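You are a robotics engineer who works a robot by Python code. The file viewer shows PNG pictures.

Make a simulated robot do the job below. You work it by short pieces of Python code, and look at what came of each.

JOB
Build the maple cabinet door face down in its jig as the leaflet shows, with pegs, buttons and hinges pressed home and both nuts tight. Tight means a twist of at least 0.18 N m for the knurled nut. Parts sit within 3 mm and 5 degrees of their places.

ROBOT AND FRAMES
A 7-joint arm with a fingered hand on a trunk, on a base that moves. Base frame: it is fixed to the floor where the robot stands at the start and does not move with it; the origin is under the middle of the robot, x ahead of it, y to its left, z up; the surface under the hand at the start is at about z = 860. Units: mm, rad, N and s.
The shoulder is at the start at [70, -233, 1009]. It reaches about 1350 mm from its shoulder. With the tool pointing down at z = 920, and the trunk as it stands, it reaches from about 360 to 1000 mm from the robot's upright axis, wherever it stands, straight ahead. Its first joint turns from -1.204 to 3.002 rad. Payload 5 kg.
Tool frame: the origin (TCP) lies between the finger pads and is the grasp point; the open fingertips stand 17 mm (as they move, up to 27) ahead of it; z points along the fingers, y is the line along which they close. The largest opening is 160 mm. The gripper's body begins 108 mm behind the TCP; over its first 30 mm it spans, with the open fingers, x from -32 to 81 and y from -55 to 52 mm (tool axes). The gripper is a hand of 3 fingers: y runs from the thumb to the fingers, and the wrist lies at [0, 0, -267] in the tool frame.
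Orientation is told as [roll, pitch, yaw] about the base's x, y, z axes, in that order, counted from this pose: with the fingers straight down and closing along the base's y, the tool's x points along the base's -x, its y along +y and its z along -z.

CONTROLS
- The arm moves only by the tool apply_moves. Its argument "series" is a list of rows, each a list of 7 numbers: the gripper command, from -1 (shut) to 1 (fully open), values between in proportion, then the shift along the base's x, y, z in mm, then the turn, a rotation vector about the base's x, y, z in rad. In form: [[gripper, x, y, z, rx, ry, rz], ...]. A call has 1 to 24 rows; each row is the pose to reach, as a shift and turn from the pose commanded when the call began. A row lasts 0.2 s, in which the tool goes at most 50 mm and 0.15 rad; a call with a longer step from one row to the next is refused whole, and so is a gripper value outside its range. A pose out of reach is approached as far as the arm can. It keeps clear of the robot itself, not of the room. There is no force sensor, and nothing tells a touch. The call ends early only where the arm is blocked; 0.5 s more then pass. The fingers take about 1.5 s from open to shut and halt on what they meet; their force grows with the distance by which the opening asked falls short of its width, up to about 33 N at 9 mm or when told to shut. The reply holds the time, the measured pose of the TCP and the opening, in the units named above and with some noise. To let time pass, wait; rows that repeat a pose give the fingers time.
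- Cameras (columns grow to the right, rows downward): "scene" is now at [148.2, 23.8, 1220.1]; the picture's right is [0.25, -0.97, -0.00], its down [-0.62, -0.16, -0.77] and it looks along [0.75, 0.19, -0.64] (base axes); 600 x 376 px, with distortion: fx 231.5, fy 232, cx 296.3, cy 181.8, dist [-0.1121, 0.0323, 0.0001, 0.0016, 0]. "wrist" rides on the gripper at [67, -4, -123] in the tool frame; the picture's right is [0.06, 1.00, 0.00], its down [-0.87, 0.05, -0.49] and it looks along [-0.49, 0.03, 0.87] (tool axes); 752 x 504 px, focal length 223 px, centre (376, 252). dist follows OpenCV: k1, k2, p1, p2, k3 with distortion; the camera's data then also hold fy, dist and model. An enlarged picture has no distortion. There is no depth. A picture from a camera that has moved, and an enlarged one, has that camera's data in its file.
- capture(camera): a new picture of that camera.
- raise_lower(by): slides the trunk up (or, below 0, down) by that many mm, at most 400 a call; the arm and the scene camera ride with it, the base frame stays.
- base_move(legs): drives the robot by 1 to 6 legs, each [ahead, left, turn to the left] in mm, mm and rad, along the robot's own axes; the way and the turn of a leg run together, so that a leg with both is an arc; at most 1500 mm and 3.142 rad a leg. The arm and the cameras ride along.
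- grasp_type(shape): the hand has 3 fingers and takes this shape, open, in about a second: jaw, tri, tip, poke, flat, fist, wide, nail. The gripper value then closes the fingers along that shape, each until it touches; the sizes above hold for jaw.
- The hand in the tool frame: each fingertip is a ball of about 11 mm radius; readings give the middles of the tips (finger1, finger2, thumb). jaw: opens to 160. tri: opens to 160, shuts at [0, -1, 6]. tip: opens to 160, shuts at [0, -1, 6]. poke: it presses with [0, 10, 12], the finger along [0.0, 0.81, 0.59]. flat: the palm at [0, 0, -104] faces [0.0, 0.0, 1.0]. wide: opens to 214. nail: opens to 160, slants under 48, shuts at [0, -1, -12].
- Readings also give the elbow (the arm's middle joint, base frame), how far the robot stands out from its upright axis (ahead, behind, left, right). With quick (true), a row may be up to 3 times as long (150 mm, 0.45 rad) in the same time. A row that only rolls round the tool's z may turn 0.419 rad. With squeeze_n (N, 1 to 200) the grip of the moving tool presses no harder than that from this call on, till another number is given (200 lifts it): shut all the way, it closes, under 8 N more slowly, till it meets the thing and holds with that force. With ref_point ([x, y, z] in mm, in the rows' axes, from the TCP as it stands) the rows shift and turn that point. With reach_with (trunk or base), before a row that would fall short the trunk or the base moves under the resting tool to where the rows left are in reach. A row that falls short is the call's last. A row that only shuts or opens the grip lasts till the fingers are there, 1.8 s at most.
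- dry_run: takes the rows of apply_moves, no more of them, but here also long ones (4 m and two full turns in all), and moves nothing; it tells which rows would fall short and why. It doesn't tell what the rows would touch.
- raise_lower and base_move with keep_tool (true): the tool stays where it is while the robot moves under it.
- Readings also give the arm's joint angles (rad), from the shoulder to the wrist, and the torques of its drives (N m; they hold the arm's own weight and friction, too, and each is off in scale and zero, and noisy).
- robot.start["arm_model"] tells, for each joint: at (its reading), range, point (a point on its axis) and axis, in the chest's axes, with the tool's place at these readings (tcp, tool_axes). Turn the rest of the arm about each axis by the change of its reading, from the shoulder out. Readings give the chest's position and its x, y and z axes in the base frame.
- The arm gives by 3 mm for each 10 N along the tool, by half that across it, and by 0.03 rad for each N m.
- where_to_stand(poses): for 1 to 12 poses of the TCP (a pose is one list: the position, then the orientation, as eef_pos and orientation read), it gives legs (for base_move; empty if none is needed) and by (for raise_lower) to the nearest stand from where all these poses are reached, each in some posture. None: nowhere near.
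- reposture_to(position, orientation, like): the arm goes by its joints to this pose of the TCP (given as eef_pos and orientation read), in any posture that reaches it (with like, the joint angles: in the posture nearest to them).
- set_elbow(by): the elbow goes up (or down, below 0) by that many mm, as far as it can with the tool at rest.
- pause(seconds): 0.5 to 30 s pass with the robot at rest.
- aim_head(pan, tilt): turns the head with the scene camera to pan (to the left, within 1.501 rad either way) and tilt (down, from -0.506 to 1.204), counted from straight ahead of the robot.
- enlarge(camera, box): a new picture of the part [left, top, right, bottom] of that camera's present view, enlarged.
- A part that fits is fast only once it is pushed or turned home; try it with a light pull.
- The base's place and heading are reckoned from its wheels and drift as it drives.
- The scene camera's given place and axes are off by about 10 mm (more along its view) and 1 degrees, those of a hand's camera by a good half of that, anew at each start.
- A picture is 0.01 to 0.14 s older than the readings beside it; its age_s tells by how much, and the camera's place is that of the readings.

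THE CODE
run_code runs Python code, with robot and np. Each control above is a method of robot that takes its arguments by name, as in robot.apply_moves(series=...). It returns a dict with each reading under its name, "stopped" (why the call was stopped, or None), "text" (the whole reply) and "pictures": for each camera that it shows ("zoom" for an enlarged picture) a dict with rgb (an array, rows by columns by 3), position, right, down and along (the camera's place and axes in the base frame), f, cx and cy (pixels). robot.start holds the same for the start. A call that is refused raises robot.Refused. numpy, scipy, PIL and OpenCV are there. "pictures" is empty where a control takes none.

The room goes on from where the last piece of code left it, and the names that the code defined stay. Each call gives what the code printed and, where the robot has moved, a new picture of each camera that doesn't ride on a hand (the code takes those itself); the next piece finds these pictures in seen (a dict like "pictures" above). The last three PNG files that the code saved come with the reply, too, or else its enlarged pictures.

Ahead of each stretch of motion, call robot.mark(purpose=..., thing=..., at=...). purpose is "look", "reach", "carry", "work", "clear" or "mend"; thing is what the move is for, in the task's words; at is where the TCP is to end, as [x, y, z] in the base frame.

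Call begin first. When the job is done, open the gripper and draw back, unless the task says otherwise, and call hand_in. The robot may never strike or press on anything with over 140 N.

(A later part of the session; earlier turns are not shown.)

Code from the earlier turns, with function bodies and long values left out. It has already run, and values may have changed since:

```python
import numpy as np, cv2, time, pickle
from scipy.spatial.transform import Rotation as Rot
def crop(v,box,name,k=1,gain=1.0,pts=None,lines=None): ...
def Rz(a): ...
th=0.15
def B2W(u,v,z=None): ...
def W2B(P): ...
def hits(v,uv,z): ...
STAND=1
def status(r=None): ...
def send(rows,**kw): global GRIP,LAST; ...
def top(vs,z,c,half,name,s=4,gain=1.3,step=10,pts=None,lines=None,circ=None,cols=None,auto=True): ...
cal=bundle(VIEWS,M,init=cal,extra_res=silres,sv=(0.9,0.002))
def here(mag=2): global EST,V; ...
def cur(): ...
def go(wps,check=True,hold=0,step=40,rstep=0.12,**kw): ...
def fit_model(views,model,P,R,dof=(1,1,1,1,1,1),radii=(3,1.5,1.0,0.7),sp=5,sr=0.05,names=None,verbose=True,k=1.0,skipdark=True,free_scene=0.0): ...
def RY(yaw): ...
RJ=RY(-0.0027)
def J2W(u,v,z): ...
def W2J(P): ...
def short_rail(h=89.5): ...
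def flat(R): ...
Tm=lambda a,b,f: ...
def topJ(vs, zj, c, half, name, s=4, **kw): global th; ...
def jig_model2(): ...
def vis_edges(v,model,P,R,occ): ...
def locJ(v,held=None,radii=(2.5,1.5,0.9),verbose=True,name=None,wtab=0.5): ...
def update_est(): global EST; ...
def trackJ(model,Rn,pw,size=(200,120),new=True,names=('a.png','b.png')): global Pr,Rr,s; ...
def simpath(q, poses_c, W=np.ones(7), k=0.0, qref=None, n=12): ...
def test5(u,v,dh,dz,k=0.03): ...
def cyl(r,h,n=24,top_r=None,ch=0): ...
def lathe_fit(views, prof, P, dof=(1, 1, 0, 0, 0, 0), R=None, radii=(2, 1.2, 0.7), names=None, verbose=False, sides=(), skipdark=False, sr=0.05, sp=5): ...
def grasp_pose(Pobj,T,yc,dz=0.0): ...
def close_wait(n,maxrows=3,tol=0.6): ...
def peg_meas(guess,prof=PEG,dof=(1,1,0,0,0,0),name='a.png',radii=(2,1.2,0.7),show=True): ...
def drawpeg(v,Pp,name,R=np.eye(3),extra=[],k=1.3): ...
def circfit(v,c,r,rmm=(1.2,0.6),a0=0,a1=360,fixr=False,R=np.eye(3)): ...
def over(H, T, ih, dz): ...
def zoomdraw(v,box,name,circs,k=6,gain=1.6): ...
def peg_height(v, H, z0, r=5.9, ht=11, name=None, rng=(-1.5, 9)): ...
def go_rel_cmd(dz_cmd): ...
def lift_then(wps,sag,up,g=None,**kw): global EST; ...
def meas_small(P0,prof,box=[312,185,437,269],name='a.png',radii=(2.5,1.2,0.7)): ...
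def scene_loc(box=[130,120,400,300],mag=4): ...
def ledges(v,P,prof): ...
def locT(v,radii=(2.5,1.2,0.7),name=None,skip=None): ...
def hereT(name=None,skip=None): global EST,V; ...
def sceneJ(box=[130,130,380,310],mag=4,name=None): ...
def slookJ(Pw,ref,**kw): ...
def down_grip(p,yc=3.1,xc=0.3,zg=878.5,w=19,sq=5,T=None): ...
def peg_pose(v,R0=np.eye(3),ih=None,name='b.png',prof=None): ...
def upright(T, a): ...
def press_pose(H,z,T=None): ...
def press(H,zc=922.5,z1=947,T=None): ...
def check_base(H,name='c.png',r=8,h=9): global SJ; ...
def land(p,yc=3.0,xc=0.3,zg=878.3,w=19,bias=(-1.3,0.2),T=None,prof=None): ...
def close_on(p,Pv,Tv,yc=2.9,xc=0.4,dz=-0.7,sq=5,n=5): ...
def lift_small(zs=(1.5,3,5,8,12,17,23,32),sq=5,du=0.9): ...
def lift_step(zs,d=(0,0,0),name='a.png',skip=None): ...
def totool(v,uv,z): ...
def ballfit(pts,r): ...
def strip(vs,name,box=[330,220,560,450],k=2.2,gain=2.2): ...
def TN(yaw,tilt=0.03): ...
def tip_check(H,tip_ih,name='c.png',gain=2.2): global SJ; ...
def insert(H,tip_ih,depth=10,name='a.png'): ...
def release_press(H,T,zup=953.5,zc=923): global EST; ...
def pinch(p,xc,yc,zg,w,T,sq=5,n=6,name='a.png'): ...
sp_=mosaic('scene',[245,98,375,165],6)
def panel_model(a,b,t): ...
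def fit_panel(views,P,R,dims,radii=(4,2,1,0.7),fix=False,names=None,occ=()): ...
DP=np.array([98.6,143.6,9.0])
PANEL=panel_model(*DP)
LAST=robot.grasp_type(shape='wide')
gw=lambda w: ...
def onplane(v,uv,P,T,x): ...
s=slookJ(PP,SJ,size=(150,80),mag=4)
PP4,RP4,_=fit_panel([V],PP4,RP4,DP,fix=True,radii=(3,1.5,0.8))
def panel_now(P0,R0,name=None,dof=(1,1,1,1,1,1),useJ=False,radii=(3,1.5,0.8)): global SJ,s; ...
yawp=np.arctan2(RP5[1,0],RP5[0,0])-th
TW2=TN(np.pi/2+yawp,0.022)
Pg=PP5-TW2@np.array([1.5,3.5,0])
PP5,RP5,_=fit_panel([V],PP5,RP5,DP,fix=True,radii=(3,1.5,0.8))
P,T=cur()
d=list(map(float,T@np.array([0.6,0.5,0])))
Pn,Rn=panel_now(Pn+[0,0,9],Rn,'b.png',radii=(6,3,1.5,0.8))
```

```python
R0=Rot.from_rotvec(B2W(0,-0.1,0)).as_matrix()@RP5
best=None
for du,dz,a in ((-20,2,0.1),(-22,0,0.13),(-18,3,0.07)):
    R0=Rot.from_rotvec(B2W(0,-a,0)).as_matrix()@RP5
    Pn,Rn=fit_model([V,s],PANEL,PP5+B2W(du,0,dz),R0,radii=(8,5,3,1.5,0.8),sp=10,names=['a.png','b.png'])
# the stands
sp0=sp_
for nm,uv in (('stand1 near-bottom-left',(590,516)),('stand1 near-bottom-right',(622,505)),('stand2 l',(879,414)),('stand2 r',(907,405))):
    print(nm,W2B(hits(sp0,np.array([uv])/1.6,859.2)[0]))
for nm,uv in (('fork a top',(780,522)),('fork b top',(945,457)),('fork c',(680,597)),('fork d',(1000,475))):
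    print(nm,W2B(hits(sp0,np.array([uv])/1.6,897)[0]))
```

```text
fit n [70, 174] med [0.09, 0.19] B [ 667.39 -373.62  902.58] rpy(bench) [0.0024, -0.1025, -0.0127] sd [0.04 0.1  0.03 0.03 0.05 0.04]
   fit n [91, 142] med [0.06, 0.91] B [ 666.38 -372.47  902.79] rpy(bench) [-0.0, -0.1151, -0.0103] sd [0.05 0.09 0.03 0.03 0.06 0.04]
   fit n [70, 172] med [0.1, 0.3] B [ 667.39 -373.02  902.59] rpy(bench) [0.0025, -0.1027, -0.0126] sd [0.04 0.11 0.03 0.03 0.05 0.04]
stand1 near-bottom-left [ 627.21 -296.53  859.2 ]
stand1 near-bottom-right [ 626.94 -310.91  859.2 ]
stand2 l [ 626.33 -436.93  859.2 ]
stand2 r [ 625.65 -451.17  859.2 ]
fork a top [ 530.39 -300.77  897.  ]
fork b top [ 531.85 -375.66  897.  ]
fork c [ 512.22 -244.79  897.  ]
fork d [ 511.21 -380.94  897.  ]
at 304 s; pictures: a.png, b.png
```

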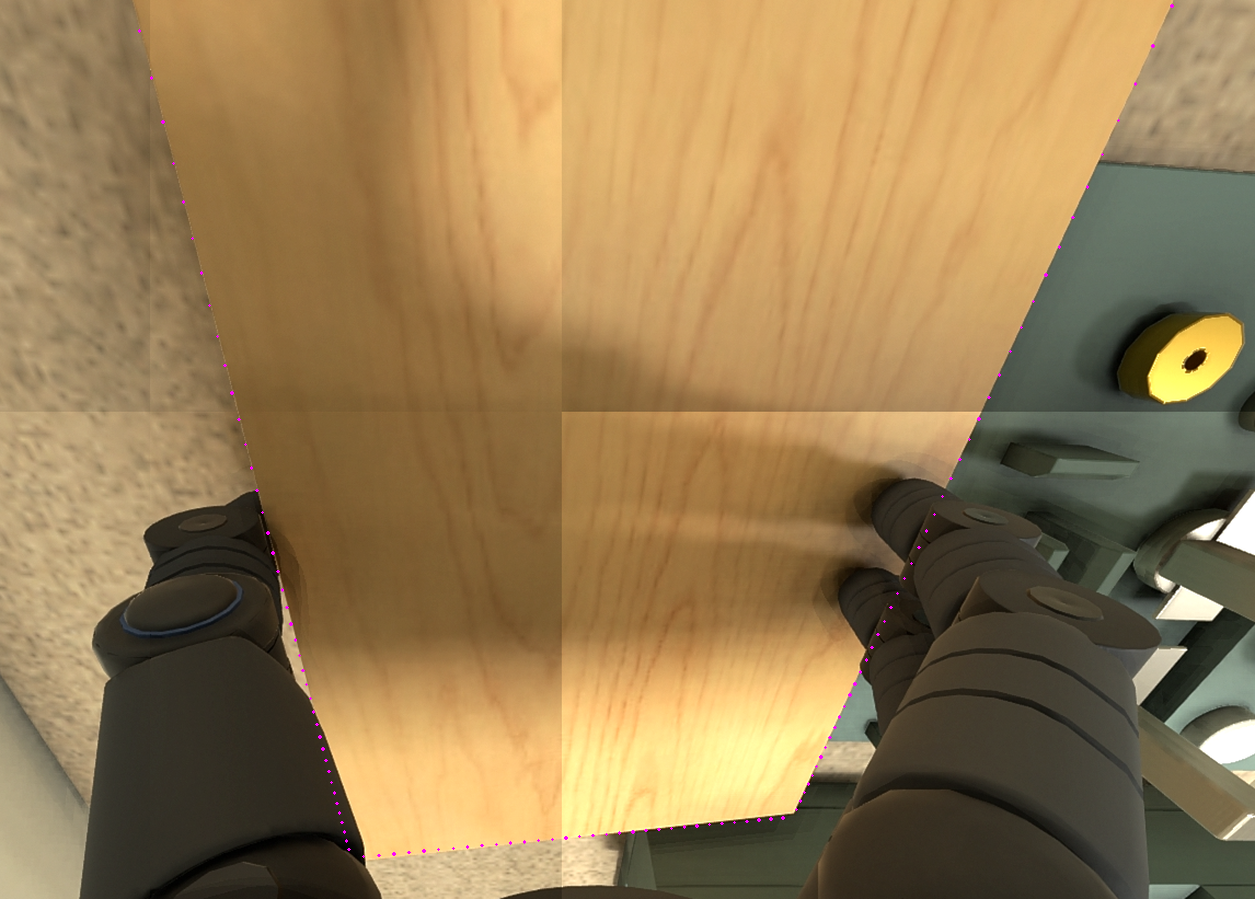

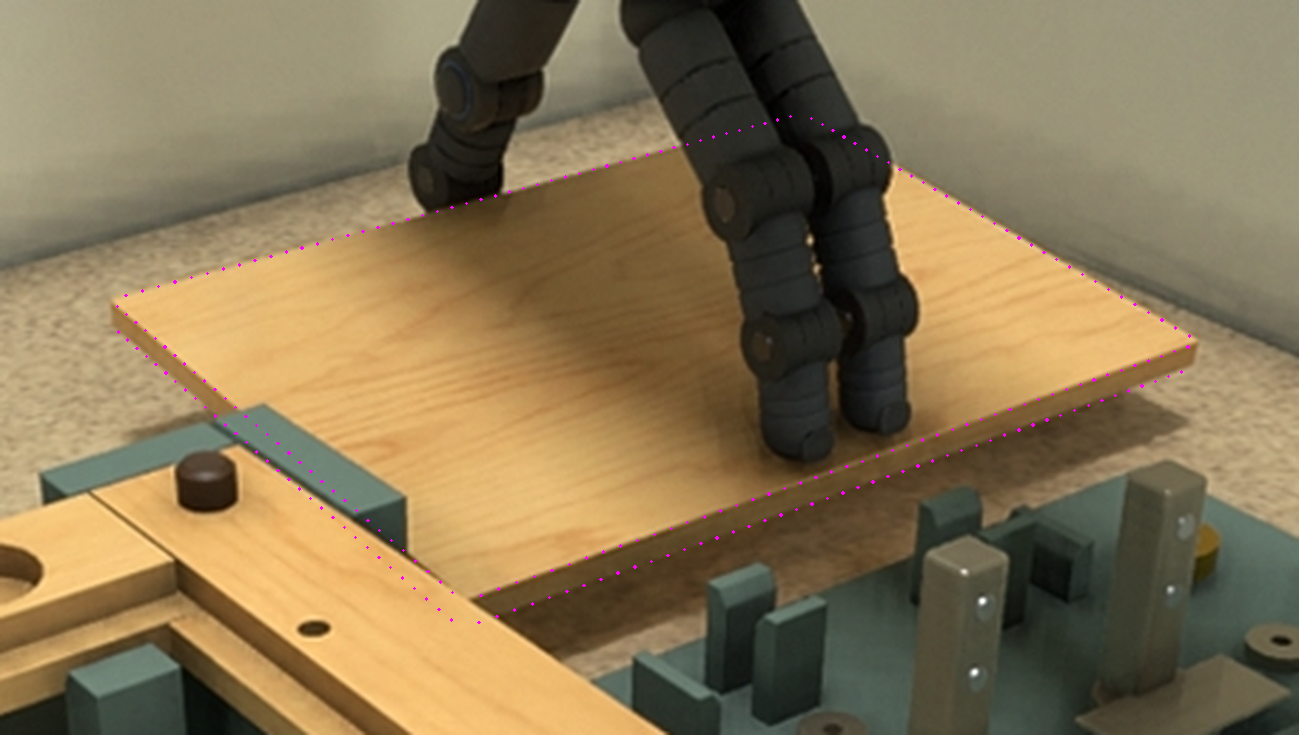

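```python
robot.mark(purpose='mend',thing='panel',at=[float(x) for x in B2W(671,-372,903)])
send([[gw(172),0,0,4,0,0,0],[gw(185),0,0,8,0,0,0],[gw(200),0,0,10,0,0,0],[1,0,0,11,0,0,0],[1,0,0,11.1,0,0,0]]); status()
PP6,RP6=panel_now(B2W(667.5,-373.5,898.3),RY(-0.012),'a.png',radii=(6,3,1.5,0.8))
```

```text
t 305.2 B [ 685.05 -371.04  904.1 ] rpy [0.019, 0.0] yaw-th 1.567 w 213.7 q [ 2.16 -0.   -2.39  1.03 -1.22  0.92 -1.3 ] elbowB [ 251. -262. 1300.] stop None
   tips [[14.9, 119.2, -12.3], [-14.5, 119.0, -11.8], [-0.2, -119.4, -14.8]] tq [73.61, 5.76, 12.41, -14.14, 0.3, -0.26, 0.02] chest z 1010.8
   loc n=123 med 0.10 adj [-1.42 -0.21  0.65  0.05  1.66  1.16] sd [0.24 0.17 0.16 0.57 0.55 0.54]
   HERE B [ 685.9  -372.58  904.61] tilt [20.9 -0.7] yaw-th 1.5692
   locJ scene n 984 med 0.19 table 251 0.05 adj [ 1.59 -1.17  0.46  0.62  0.93  0.03] sd [0.09 0.16 0.14 0.21 0.15 0.21]
   fit n [34, 131] med [0.07, 0.25] B [ 666.05 -372.37  898.61] rpy(bench) [-0.0046, -0.0028, -0.019] sd [0.09 0.1  0.06 0.06 0.05 0.08]
   panel in tool [-0.17 19.72  6.41] normal in tool [   -5.    24. -1000.]
at 305 s; pictures: scene, a.png
```

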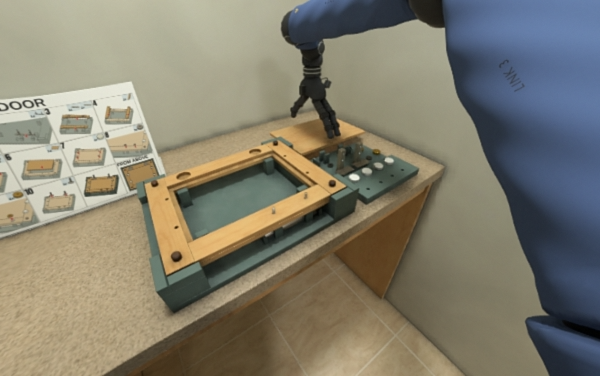

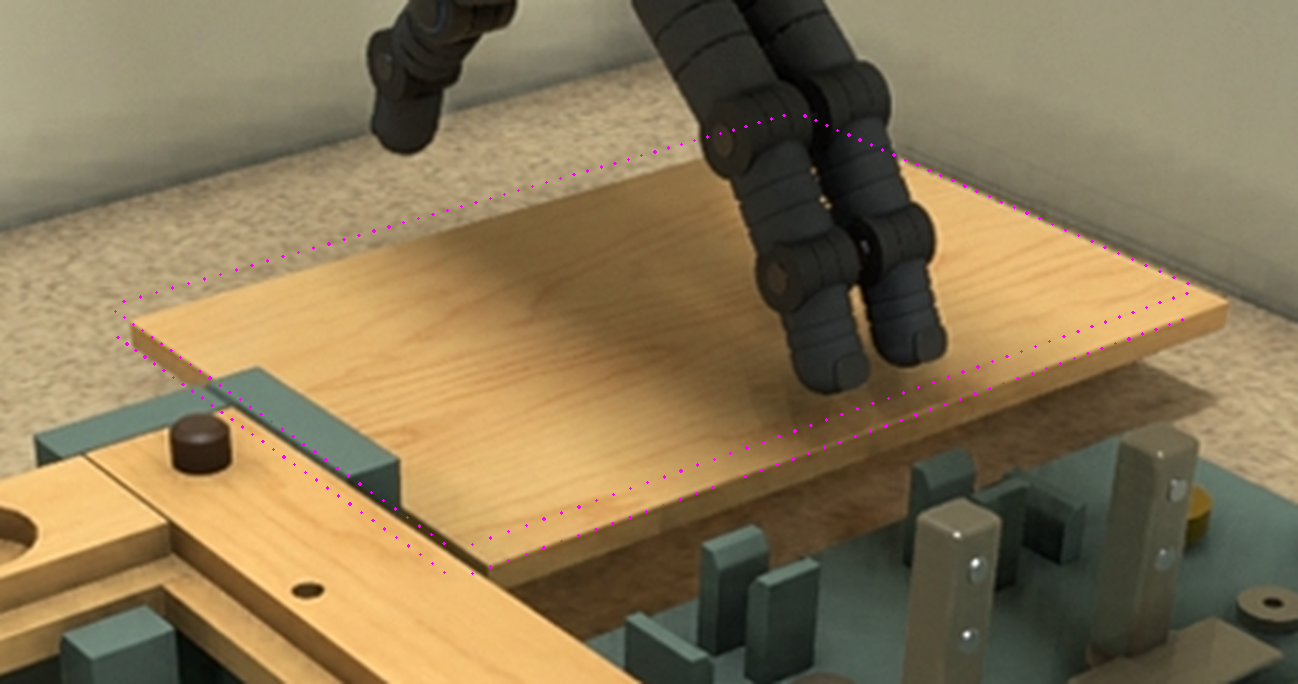

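```python
PP6,RP6,_=fit_panel([V,s],B2W(652,-374,898.3),RY(-0.02),DP,fix=True,radii=(8,4,2,0.8))
PP6,RP6=fit_model([V,s],PANEL,PP6,RP6,radii=(1.5,0.8),names=['a.png','b.png'])
topJ if False else None
top([V],897,B2W(535,-370),(45,110),'c.png',s=5) if False else None
```

```text
n [98, 158] med [0.09, 0.19] B [ 653.2  -372.84  898.38] yaw-th -0.0105 dims [197.2 287.2   9. ] sd [0.03 0.08 0.03 0.04 5.   5.   5.  ]
   fit n [106, 174] med [0.08, 0.2] B [ 653.25 -372.71  898.33] rpy(bench) [-0.0004, 0.0011, -0.0103] sd [0.03 0.07 0.03 0.03 0.04 0.03]
at 305 s; pictures: a.png, b.png
```

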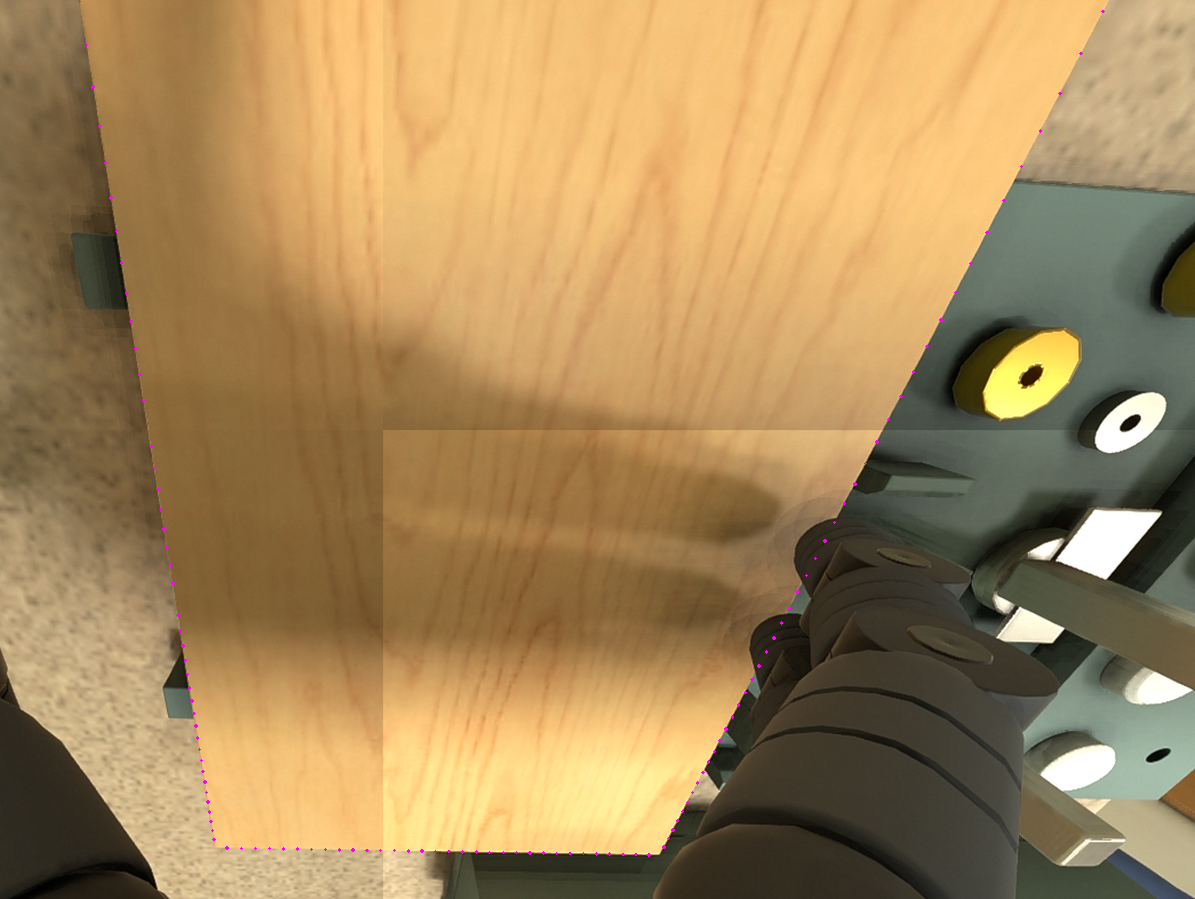

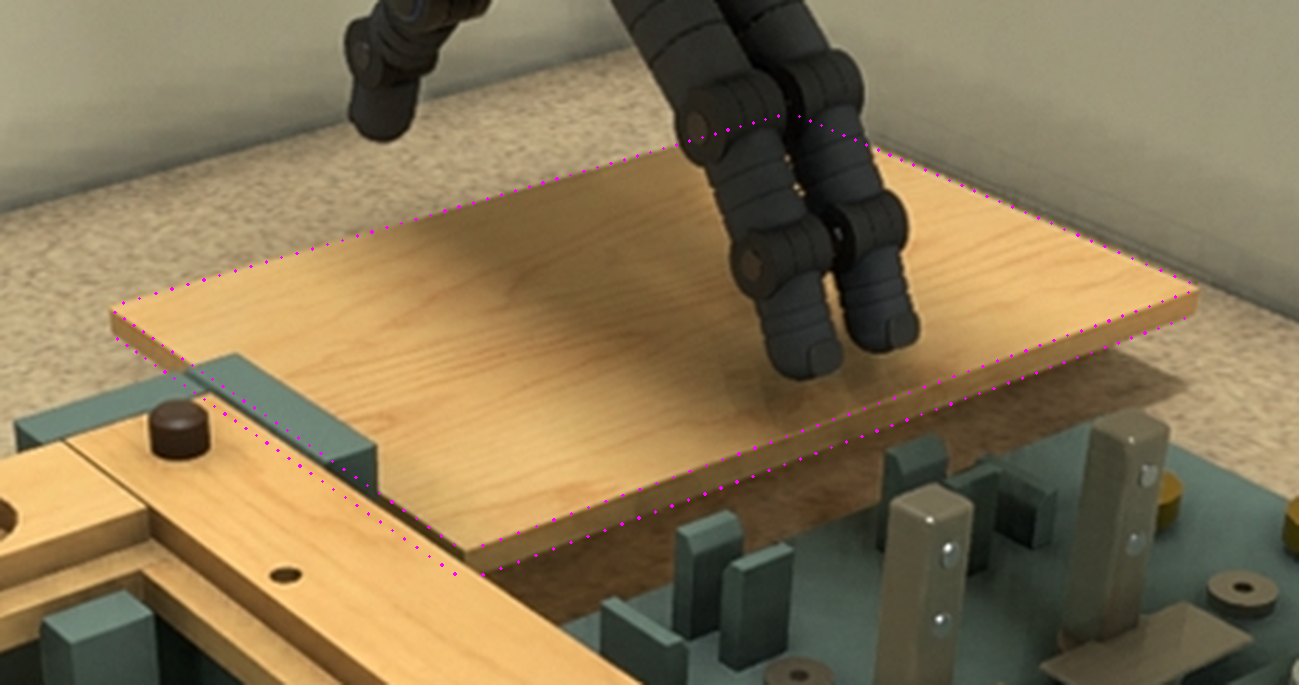

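```python
TW2=TN(np.pi/2-0.004,0.025)
robot.mark(purpose='mend',thing='panel',at=[float(x) for x in B2W(681,-369.5,883)])
go([(B2W(661.5,-375,903),TW2,1,12),(B2W(661.5,-375,895),TW2,1,5)],hold=1)
here(); P,T=cur(); print('finger centre',W2B(P+T@[15,119,-12]),W2B(P+T@[-15,119,-12]))
go([(B2W(662,-375,887.5),TW2,1,4),(B2W(668,-375,886),TW2,1,4),(B2W(689,-375,884),TW2,1,6)],hold=0)
PP6,RP6=panel_now(B2W(680,-373,898.3),RY(-0.004),'a.png',radii=(8,4,2,0.8))
```

```text
t 306.7 B [ 660.58 -374.32  895.9 ] rpy [0.029, 0.001] yaw-th 1.567 w 213.8 q [ 2.18  0.05 -2.36  1.12 -1.21  0.86 -1.27] elbowB [ 227. -284. 1309.] stop None
   tips [[14.9, 119.2, -12.3], [-14.5, 119.0, -11.8], [-0.2, -119.4, -14.8]] tq [71.74, 4.67, 13.59, -14.19, 0.11, -0.18, 0.01] chest z 1010.8
   loc n=66 med 0.17 adj [-0.27  0.27 -0.13 -0.43 -0.03 -0.37] sd [0.3  0.24 0.21 0.82 0.39 0.8 ]
   HERE B [ 661.17 -374.61  895.74] tilt [30.8  1.6] yaw-th 1.5686
finger centre [ 542.56 -389.33  911.43] [ 542.62 -359.33  911.38]
t 308.8 B [ 690.11 -376.35  883.3 ] rpy [0.023, -0.002] yaw-th 1.559 w 213.6 q [ 2.14  0.   -2.38  1.02 -1.21  0.89 -1.28] elbowB [ 255. -271. 1290.] stop None
   tips [[14.8, 117.9, -11.6], [-14.3, 117.5, -11.4], [-0.2, -119.4, -14.8]] tq [72.45, 5.31, 12.88, -14.23, 0.62, -0.31, 0.11] chest z 1010.9
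   loc n=36 med 0.21 adj [-0.03 -0.94  1.04  0.03  1.27 -0.34] sd [0.3  0.34 0.39 1.36 0.71 1.11]
   HERE B [ 689.12 -374.89  883.74] tilt [24.  -2.4] yaw-th 1.5595
   locJ scene n 1006 med 0.19 table 255 0.05 adj [ 1.48 -1.24  0.49  0.59  0.88  0.08] sd [0.09 0.16 0.14 0.2  0.15 0.2 ]
   fit n [89, 176] med [0.05, 0.34] B [ 681.7  -372.14  898.36] rpy(bench) [-0.0002, 0.0008, -0.015] sd [0.04 0.07 0.03 0.03 0.04 0.03]
   panel in tool [ -2.7    7.79 -14.43] normal in tool [   -3.    23. -1000.]
at 309 s; pictures: scene, a.png
```

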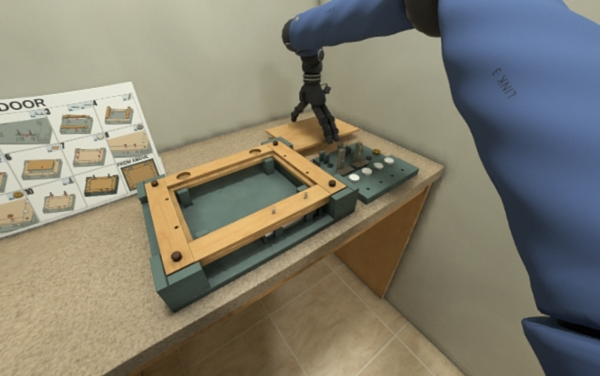

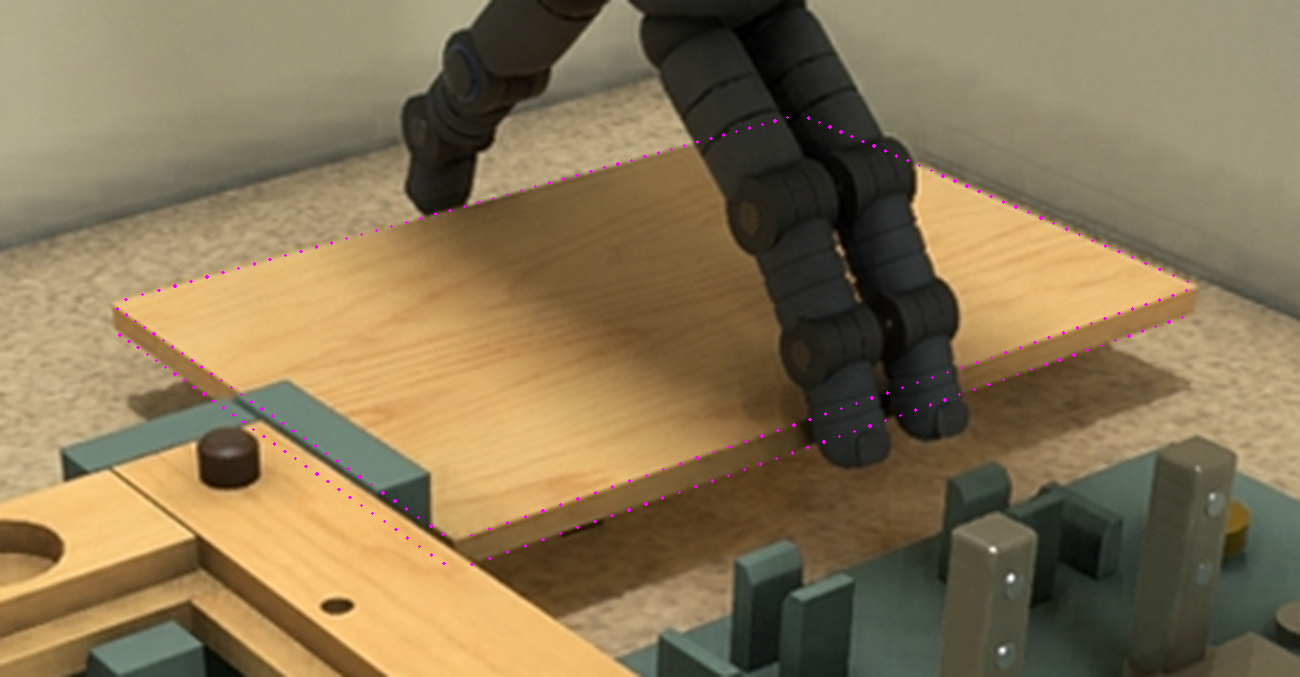

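```python
yawp=np.arctan2(RP6[1,0],RP6[0,0])-th
TW2=TN(np.pi/2+yawp,0.025)
Pg=PP6-TW2@np.array([1.8,-1.2,-14]); Pg[2]=883.0
robot.mark(purpose='reach',thing='panel',at=[float(x) for x in Pg])
go([(Pg,TW2,1,4)],hold=1)
send([[gw(181),0,0,-0.1*(i%2),0,0,0] for i in range(5)]); status()
def sides(Pn,Rn):
    P,T=cur(); tips=np.array(LAST['fingertips']); c=T.T@(Pn-P); n=T.T@Rn[:,2]
    zt=lambda x,y:c[2]-(n[0]*(x-c[0])+n[1]*(y-c[1]))/n[2]
    print('   top z at f1,f2,thumb',np.array([zt(15,98.6+c[1]),zt(-15,98.6+c[1]),zt(0,-98.6+c[1])]),'tips z',tips[:,2],'clock',LAST['clock'])
Pn,Rn=panel_now(PP6,RP6,None); sides(Pn,Rn)
robot.mark(purpose='carry',thing='panel',at=[float(x) for x in J2W(0,3,25)])
send([[gw(181),0,0,z,0,0,0] for z in (2,5,9,12)]); status()
Pn,Rn=panel_now(Pn+[0,0,8],Rn,'a.png',radii=(6,3,1.5,0.8)); sides(Pn,Rn)
```

```text
t 309.9 B [ 680.23 -370.11  882.  ] rpy [0.016, -0.001] yaw-th 1.559 w 213.5 q [ 2.15  0.03 -2.35  1.07 -1.2   0.86 -1.26] elbowB [ 242. -280. 1294.] stop None
   tips [[15.2, 118.2, -11.1], [-15.4, 118.3, -12.1], [-0.2, -119.4, -14.8]] tq [73.38, 4.48, 13.6, -13.95, 0.23, -0.09, 0.01] chest z 1010.8
t 312.0 B [ 680.54 -370.76  884.5 ] rpy [0.011, 0.0] yaw-th 1.558 w 198.5 q [ 2.15  0.03 -2.35  1.08 -1.2   0.85 -1.25] elbowB [ 240. -279. 1292.] stop None
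   tips [[15.0, 108.8, -5.8], [-14.6, 109.2, -6.5], [0.2, -109.0, -6.3]] tq [69.25, 6.14, 11.15, -11.88, -0.41, -0.11, -0.09] chest z 1010.9
   loc n=64 med 0.32 adj [-0.97 -1.3   1.25  2.08 -0.68  0.53] sd [0.29 0.26 0.27 0.98 0.38 0.94]
   HERE B [ 681.41 -371.89  883.52] tilt [11.3 -3.2] yaw-th 1.5620
   locJ scene n 998 med 0.21 table 259 0.05 adj [ 1.48 -1.16  0.53  0.58  0.95  0.07] sd [0.09 0.16 0.14 0.2  0.16 0.21]
   fit n [81, 166] med [0.05, 0.22] B [ 681.51 -372.81  897.64] rpy(bench) [0.0028, 0.001, -0.0125] sd [0.04 0.08 0.03 0.03 0.04 0.03]
   panel in tool [  0.88   0.05 -14.12] normal in tool [   -0.    10. -1000.]
   top z at f1,f2,thumb [-13.11 -13.09 -15.15] tips z [-5.8 -6.5 -6.3] clock 312.0
t 313.3 B [ 679.69 -370.33  896.1 ] rpy [0.017, -0.002] yaw-th 1.556 w 198.4 q [ 2.16  0.02 -2.36  1.06 -1.21  0.88 -1.27] elbowB [ 242. -277. 1298.] stop None
   tips [[15.0, 108.8, -5.8], [-14.6, 109.2, -6.5], [0.2, -109.0, -6.3]] tq [76.19, 5.38, 14.03, -15.19, 0.15, -0.17, 0.05] chest z 1010.8
   loc n=61 med 0.23 adj [-0.84 -0.64  0.95  1.11 -0.64  0.59] sd [0.27 0.26 0.28 0.94 0.43 0.83]
   HERE B [ 680.26 -371.55  894.41] tilt [16.5 -4. ] yaw-th 1.5616
   locJ scene n 987 med 0.21 table 259 0.04 adj [ 1.52 -1.17  0.54  0.56  0.92  0.08] sd [0.09 0.16 0.14 0.19 0.15 0.21]
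   fit n [78, 159] med [0.06, 0.25] B [ 680.53 -372.59  907.87] rpy(bench) [0.0122, 0.0096, -0.0128] sd [0.04 0.08 0.03 0.03 0.04 0.03]
   panel in tool [  0.99  -0.05 -13.47] normal in tool [    8.     7. -1000.]
   top z at f1,f2,thumb [-12.67 -12.92 -14.17] tips z [-5.8 -6.5 -6.3] clock 313.3
at 313 s; pictures: scene, a.png
```

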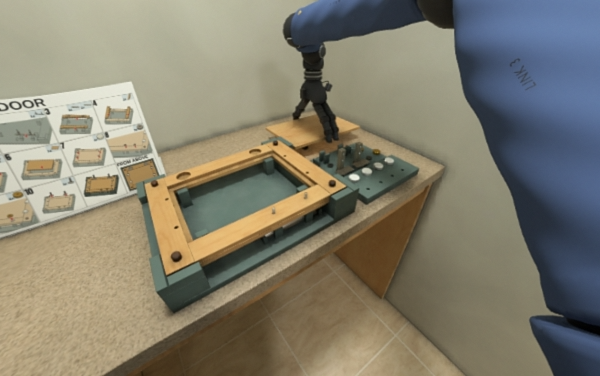

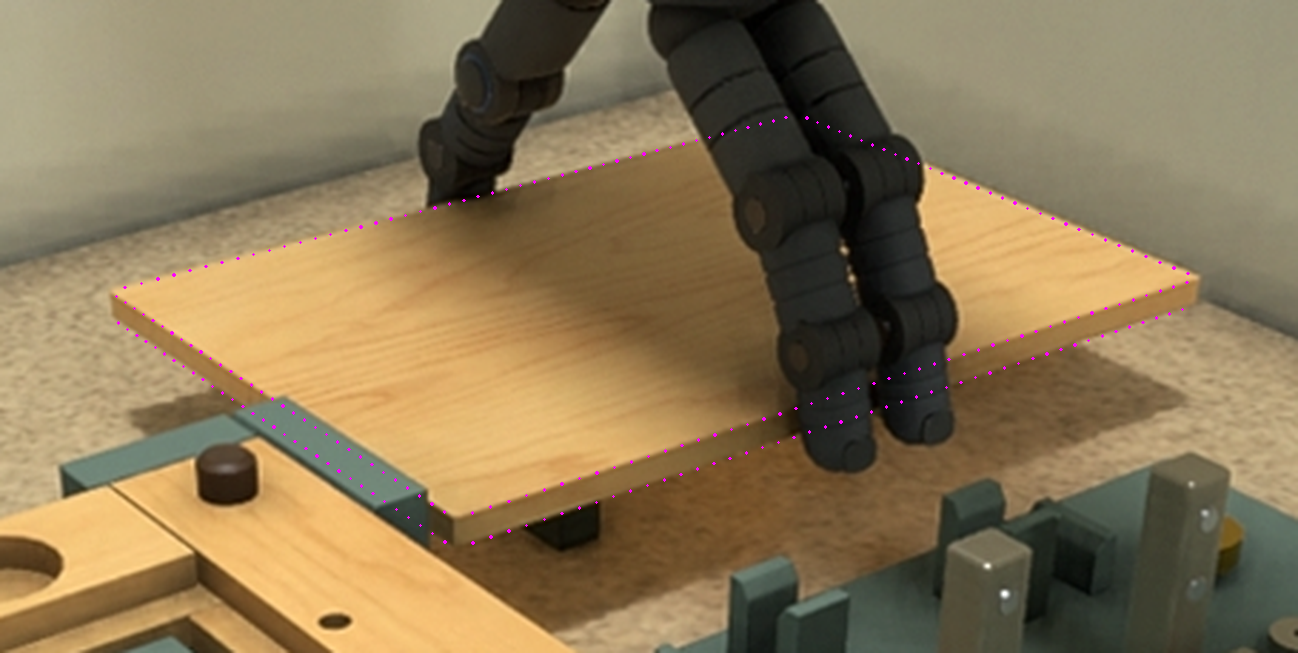

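```python
send([[gw(181),0,0,z,0,0,0] for z in (3,8,14,18)]); status()
Pn,Rn=panel_now(Pn+[0,0,18],Rn,'a.png',radii=(4,1.5,0.8)); sides(Pn,Rn)
```

```text
t 314.6 B [ 680.65 -370.68  913.9 ] rpy [0.022, 0.003] yaw-th 1.561 w 197.9 q [ 2.18  0.   -2.38  1.03 -1.23  0.91 -1.3 ] elbowB [ 245. -264. 1308.] stop None
   tips [[14.9, 108.0, -6.7], [-14.9, 108.2, -5.9], [0.2, -109.0, -6.3]] tq [75.92, 5.36, 13.08, -15.78, 0.04, -0.2, -0.02] chest z 1010.8
   loc n=75 med 0.20 adj [-0.11 -1.24  1.08  0.46  0.74  0.84] sd [0.27 0.27 0.3  0.95 0.71 0.71]
   HERE B [ 681.04 -371.81  912.91] tilt [23.1  2.9] yaw-th 1.5606
   locJ scene n 1001 med 0.20 table 260 0.05 adj [ 1.45 -1.25  0.55  0.62  1.    0.06] sd [0.09 0.16 0.14 0.2  0.15 0.2 ]
   fit n [84, 173] med [0.04, 0.16] B [ 681.7  -372.67  925.18] rpy(bench) [0.0052, 0.0253, -0.0135] sd [0.03 0.06 0.03 0.02 0.04 0.03]
   panel in tool [  0.89  -0.39 -12.28] normal in tool [    8.    -2. -1000.]
   top z at f1,f2,thumb [-12.38 -12.63 -12.06] tips z [-6.7 -5.9 -6.3] clock 314.6
at 315 s; pictures: scene, a.png
```

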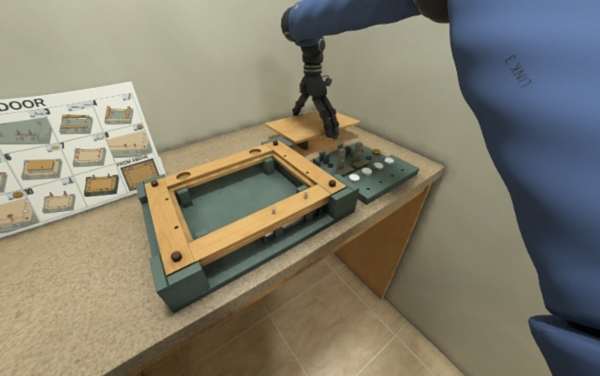

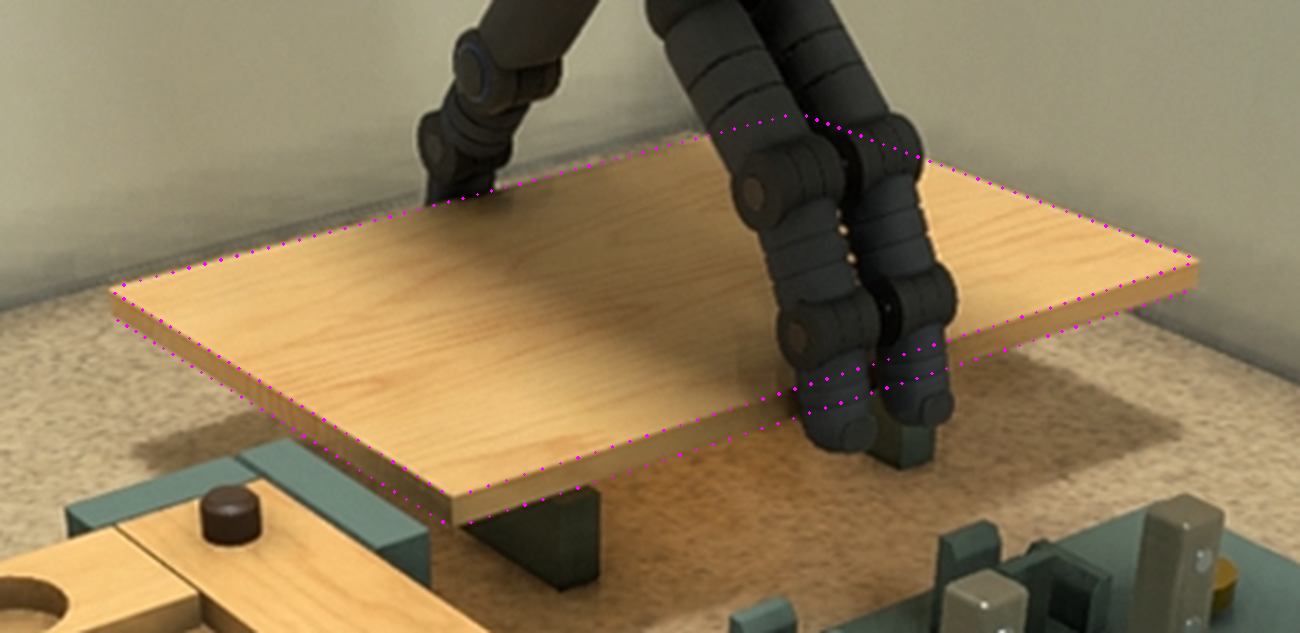

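```python
P,T=cur(); ihP=T.T@(Pn-P)
dyaw=-0.0027-(np.arctan2(Rn[1,0],Rn[0,0])-th)
Tt=Rz(dyaw)@T
Pt=J2W(0.5,0.15,0)-Tt@(ihP+[0,-0.5,0]); Pt[2]=944.5
D=(Pt-P)*[1,1,0]; L=np.linalg.norm(D); e=D/L; print(L,W2J(Pt))
ss=[0,24,68]+list(np.linspace(68,L-14,9)[1:])+[L,L]
zz=[20,36]+[41]*9+[38,Pt[2]-P[2]]
st=cal['stand'][STAND]; Q=Rz(-st[2])
rows=[[gw(181),*map(float,Q@(e*s_+[0,0,z_])),0,0,float(dyaw*min(1,s_/L*1.3))] for s_,z_ in zip(ss,zz)]
print(np.round(np.diff(ss),1)); print(robot.dry_run(series=rows)['text'][:40])
send(rows); status()
Pn,Rn=panel_now(J2W(0,0,41.5),Rot.from_rotvec(B2W(0,0.045,0)).as_matrix()@RJ,'a.png',radii=(6,3,1.5,0.8),useJ=True); sides(Pn,Rn); print('panel J',W2J(Pn))
crop(V,[0,0,V.img.shape[1],V.img.shape[0]],'b.png',0.9,1.3)
```

```text
428.78374561207806 [-0.67  1.   31.5 ]
[24.  44.  43.3 43.3 43.3 43.3 43.3 43.3 43.3 43.3 14.   0. ]
every row is in reach
fingertips at the 
t 318.4 B [473.07   3.75 943.7 ] rpy [0.012, 0.0] yaw-th 1.567 w 181.2 q [ 2.36  0.15 -1.82  1.94 -1.15  0.69 -0.39] elbowB [ 143. -272. 1402.] stop None
   tips [[15.4, 101.2, 0.7], [-15.3, 101.3, 0.0], [0.1, -102.8, -2.1]] tq [47.77, 7.94, 18.44, -10.78, 0.29, -0.14, 0.01] chest z 1008.2
   loc n=169 med 0.08 adj [ 0.83 -0.42  1.15  0.14 -1.13  0.48] sd [0.26 0.22 0.23 0.63 0.27 0.59]
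   HERE B [472.27   2.21 943.97] tilt [13.1  0.6] yaw-th 1.5684
   locJ wrist n 124 med 0.10 table 169 0.10 adj [ 1.68 -0.86  1.29  0.59  0.11  2.05] sd [0.09 0.1  0.03 0.23 0.23 0.27]
   HERE(J) [-0.21 -0.03 31.16] tilt [14.3 -0. ] yaw-J 1.5727
   fit n [49, 59] med [0.08, 0.21] B [464.63   1.14 957.05] rpy(bench) [0.0138, -0.0004, -0.0038] sd [0.08 0.06 0.06 0.05 0.07 0.07]
   panel in tool [  0.58   8.34 -12.77] normal in tool [   14.    15. -1000.]
   top z at f1,f2,thumb [-11.12 -11.53 -14.23] tips z [ 0.7  0.  -2.1] clock 318.4
panel J [-8.36 -0.63 44.05]
at 318 s; pictures: scene, a.png, b.png
```

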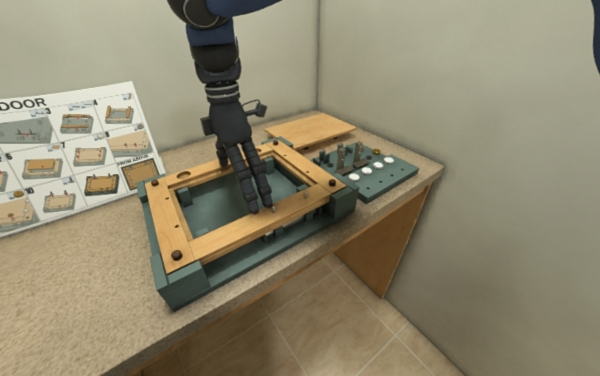

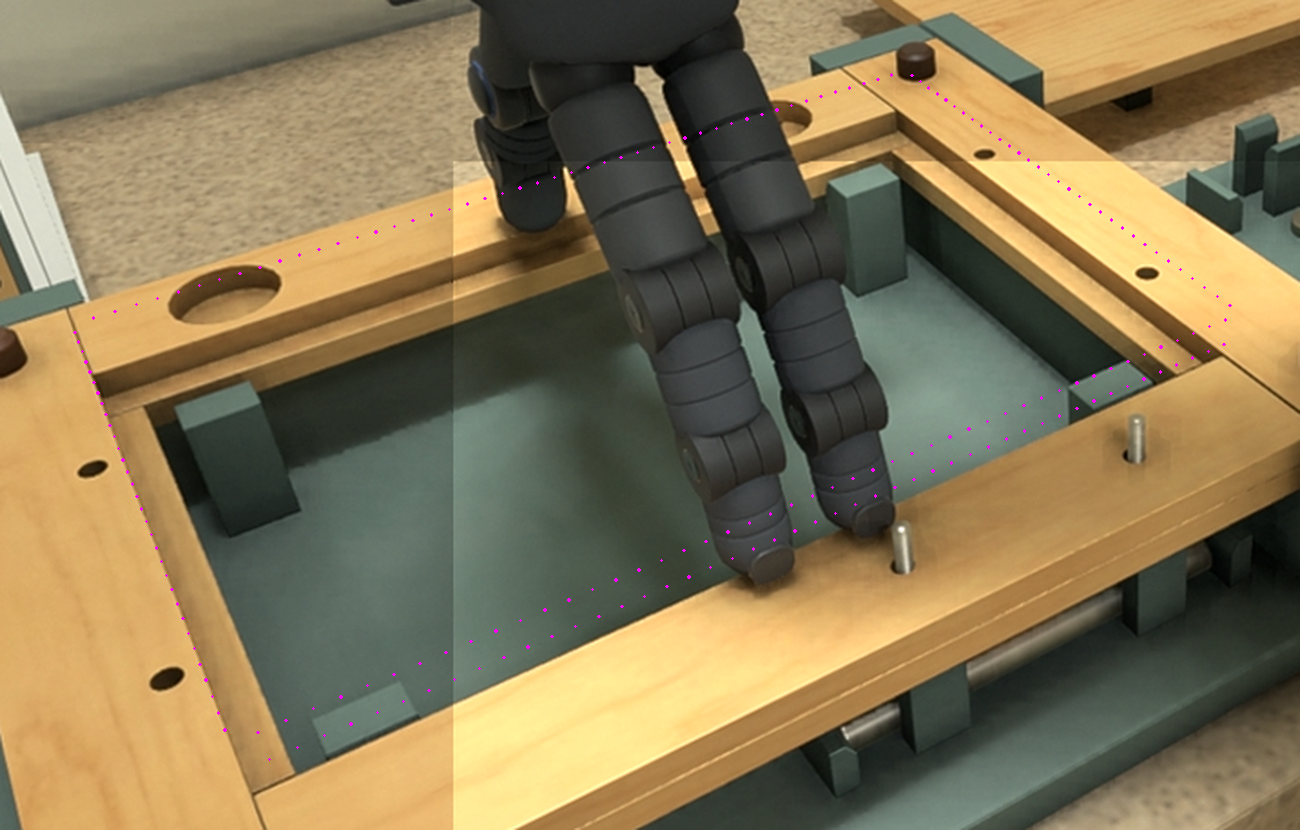

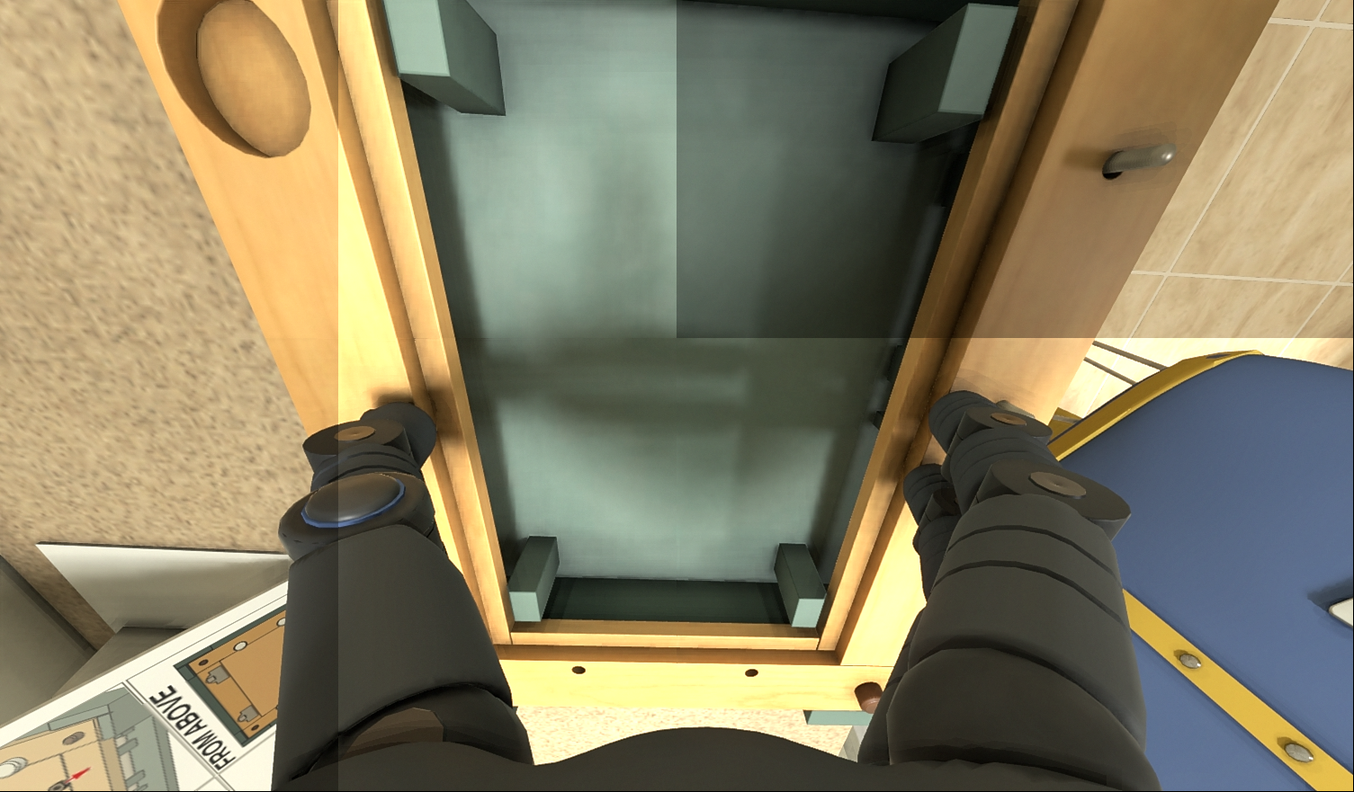

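```python
SJ=sceneJ(); s=slookJ(B2W(640,-370,898),SJ,size=(150,85),mag=5)
crop(s,[0,0,s.img.shape[1],s.img.shape[0]],'a.png',1.7,1.4)
PP7,RP7,_=fit_panel([s],B2W(681,-372,898.3),RY(-0.01),DP,fix=True,radii=(12,8,4,2,0.8))
PP7,RP7=fit_model([s],PANEL,[PP7[0],PP7[1],898.6],RP7,dof=(1,1,0,0,0,1),radii=(3,1.5,0.8),names=['b.png'])
```

```text
locJ scene n 909 med 0.20 table 194 0.05 adj [ 1.47 -1.17  0.42  0.56  0.82  0.  ] sd [0.09 0.15 0.13 0.17 0.15 0.2 ]
n [177] med [0.1] B [ 691.79 -372.38  898.82] yaw-th -0.0142 dims [197.2 287.2   9. ] sd [0.45 0.33 0.23 0.1  5.   5.   5.  ]
   fit n [185] med [0.11] B [ 692.16 -372.65  898.6 ] rpy(bench) [0.0, 0.0, -0.0145] sd [0.07 0.11 0.08]
at 318 s; pictures: a.png, b.png
```

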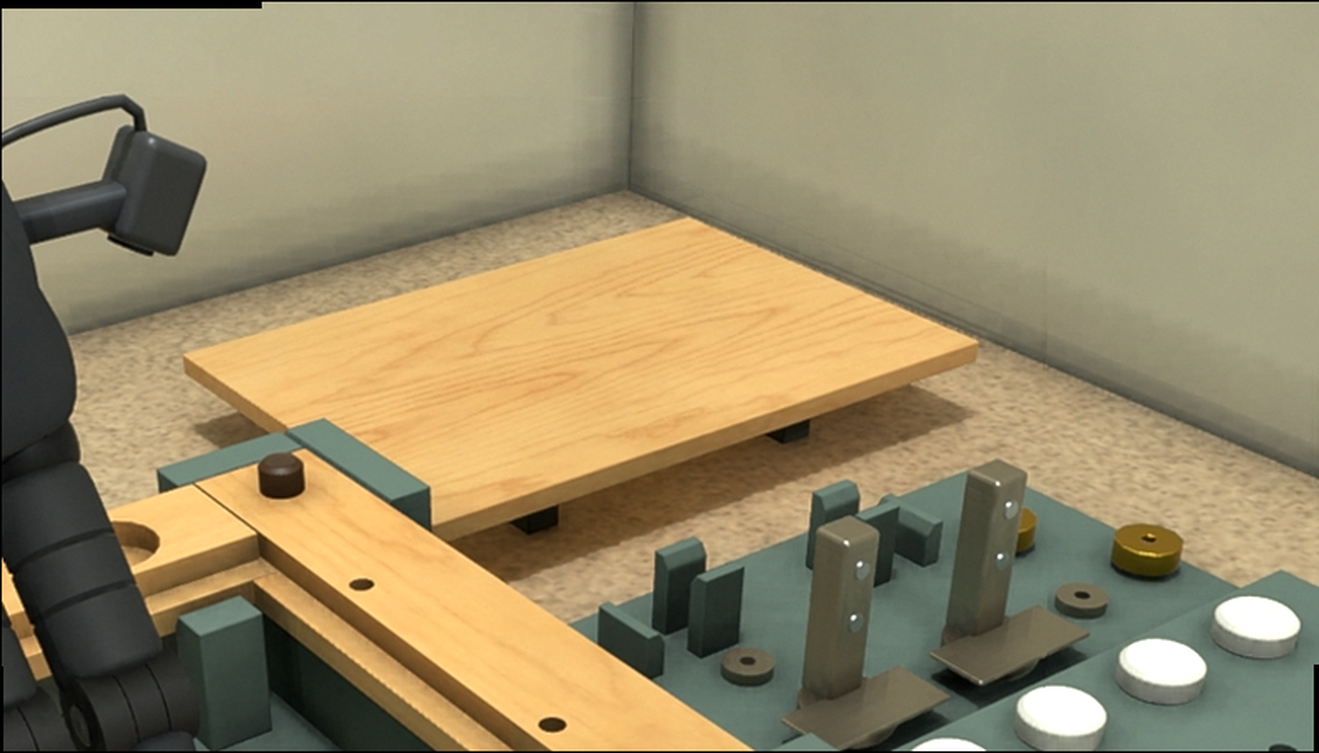

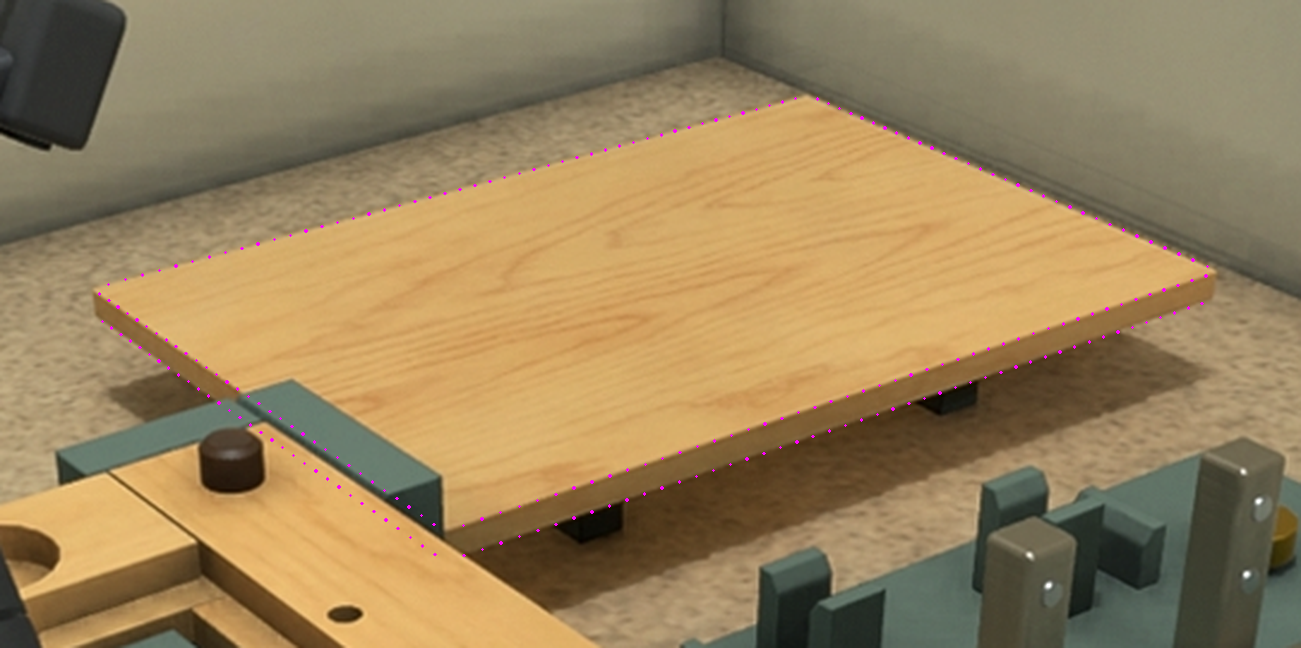

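```python
yawp=np.arctan2(RP7[1,0],RP7[0,0])-th
TW2=TN(np.pi/2+yawp,0.04); P,T=cur()
Pg=PP7-TW2@np.array([1.5,1.7,-16]); Pg[2]=881.8
robot.mark(purpose='mend',thing='panel',at=[float(x) for x in Pg])
go([(P+[0,0,22],T,gw(195),22),(B2W(640,-290,965),TW2,1),(Pg+[0,0,45],TW2,1,35),(Pg+[0,0,24],TW2,1,15)],hold=2,step=46)
PP7,RP7=panel_now(PP7,RP7,None,radii=(4,2,0.8))
yawp=np.arctan2(RP7[1,0],RP7[0,0])-th; TW2=TN(np.pi/2+yawp,0.04)
Pg=PP7-TW2@np.array([1.5,1.7,-16]); Pg[2]=881.3
go([(Pg+[0,0,12],TW2,1,8),(Pg,TW2,1,6)],hold=1)
PP7,RP7=panel_now(PP7,RP7,'a.png'); sides(PP7,RP7)
```

```text
t 322.4 B [ 691.72 -369.01  905.1 ] rpy [0.047, 0.006] yaw-th 1.555 w 213.7 q [ 2.17 -0.05 -2.47  0.99 -1.19  1.   -1.29] elbowB [ 265. -239. 1300.] stop None
   tips [[14.6, 119.8, -11.9], [-14.4, 118.1, -11.4], [0.3, -118.6, -14.5]] tq [73.38, 6.9, 10.01, -14.94, 0.23, -0.25, 0.01] chest z 1007.3
   loc n=109 med 0.13 adj [ 0.72 -0.39 -0.18 -0.27  1.58  0.75] sd [0.26 0.17 0.16 0.59 0.57 0.57]
   HERE B [ 691.23 -369.54  905.67] tilt [47.7  4.2] yaw-th 1.5560
   locJ scene n 999 med 0.20 table 259 0.05 adj [ 1.63 -1.13  0.53  0.55  0.99  0.04] sd [0.09 0.16 0.14 0.19 0.15 0.21]
   fit n [107, 173] med [0.08, 0.24] B [ 692.86 -372.46  898.26] rpy(bench) [-0.0005, 0.0006, -0.0134] sd [0.03 0.07 0.03 0.03 0.04 0.03]
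   panel in tool [ 2.87 -2.03  7.34] normal in tool [   4.   47. -999.]
t 323.9 B [ 695.82 -370.04  882.5 ] rpy [0.044, -0.003] yaw-th 1.553 w 213.7 q [ 2.14 -0.04 -2.45  0.99 -1.18  0.96 -1.27] elbowB [ 265. -250. 1291.] stop None
   tips [[14.6, 119.8, -11.9], [-14.4, 118.1, -11.4], [0.3, -118.6, -14.5]] tq [73.78, 6.14, 10.24, -15.62, 0.19, -0.1, -0.08] chest z 1007.2
   loc n=34 med 0.16 adj [-0.35 -0.82 -0.28 -1.    0.63  1.04] sd [0.35 0.32 0.39 1.36 0.79 1.15]
   HERE B [ 694.79 -370.51  882.36] tilt [43.3 -5.2] yaw-th 1.5568
   locJ scene n 994 med 0.19 table 260 0.05 adj [ 1.5  -1.1   0.54  0.49  0.88 -0.03] sd [0.09 0.15 0.14 0.2  0.15 0.2 ]
   fit n [96, 164] med [0.07, 0.29] B [ 693.02 -372.52  898.18] rpy(bench) [0.0004, 0.0007, -0.013] sd [0.04 0.07 0.03 0.03 0.04 0.04]
   panel in tool [  1.95   2.43 -15.74] normal in tool [  -5.   43. -999.]
   top z at f1,f2,thumb [-11.6  -11.46 -19.94] tips z [-11.9 -11.4 -14.5] clock 323.9
at 324 s; pictures: scene, a.png
```

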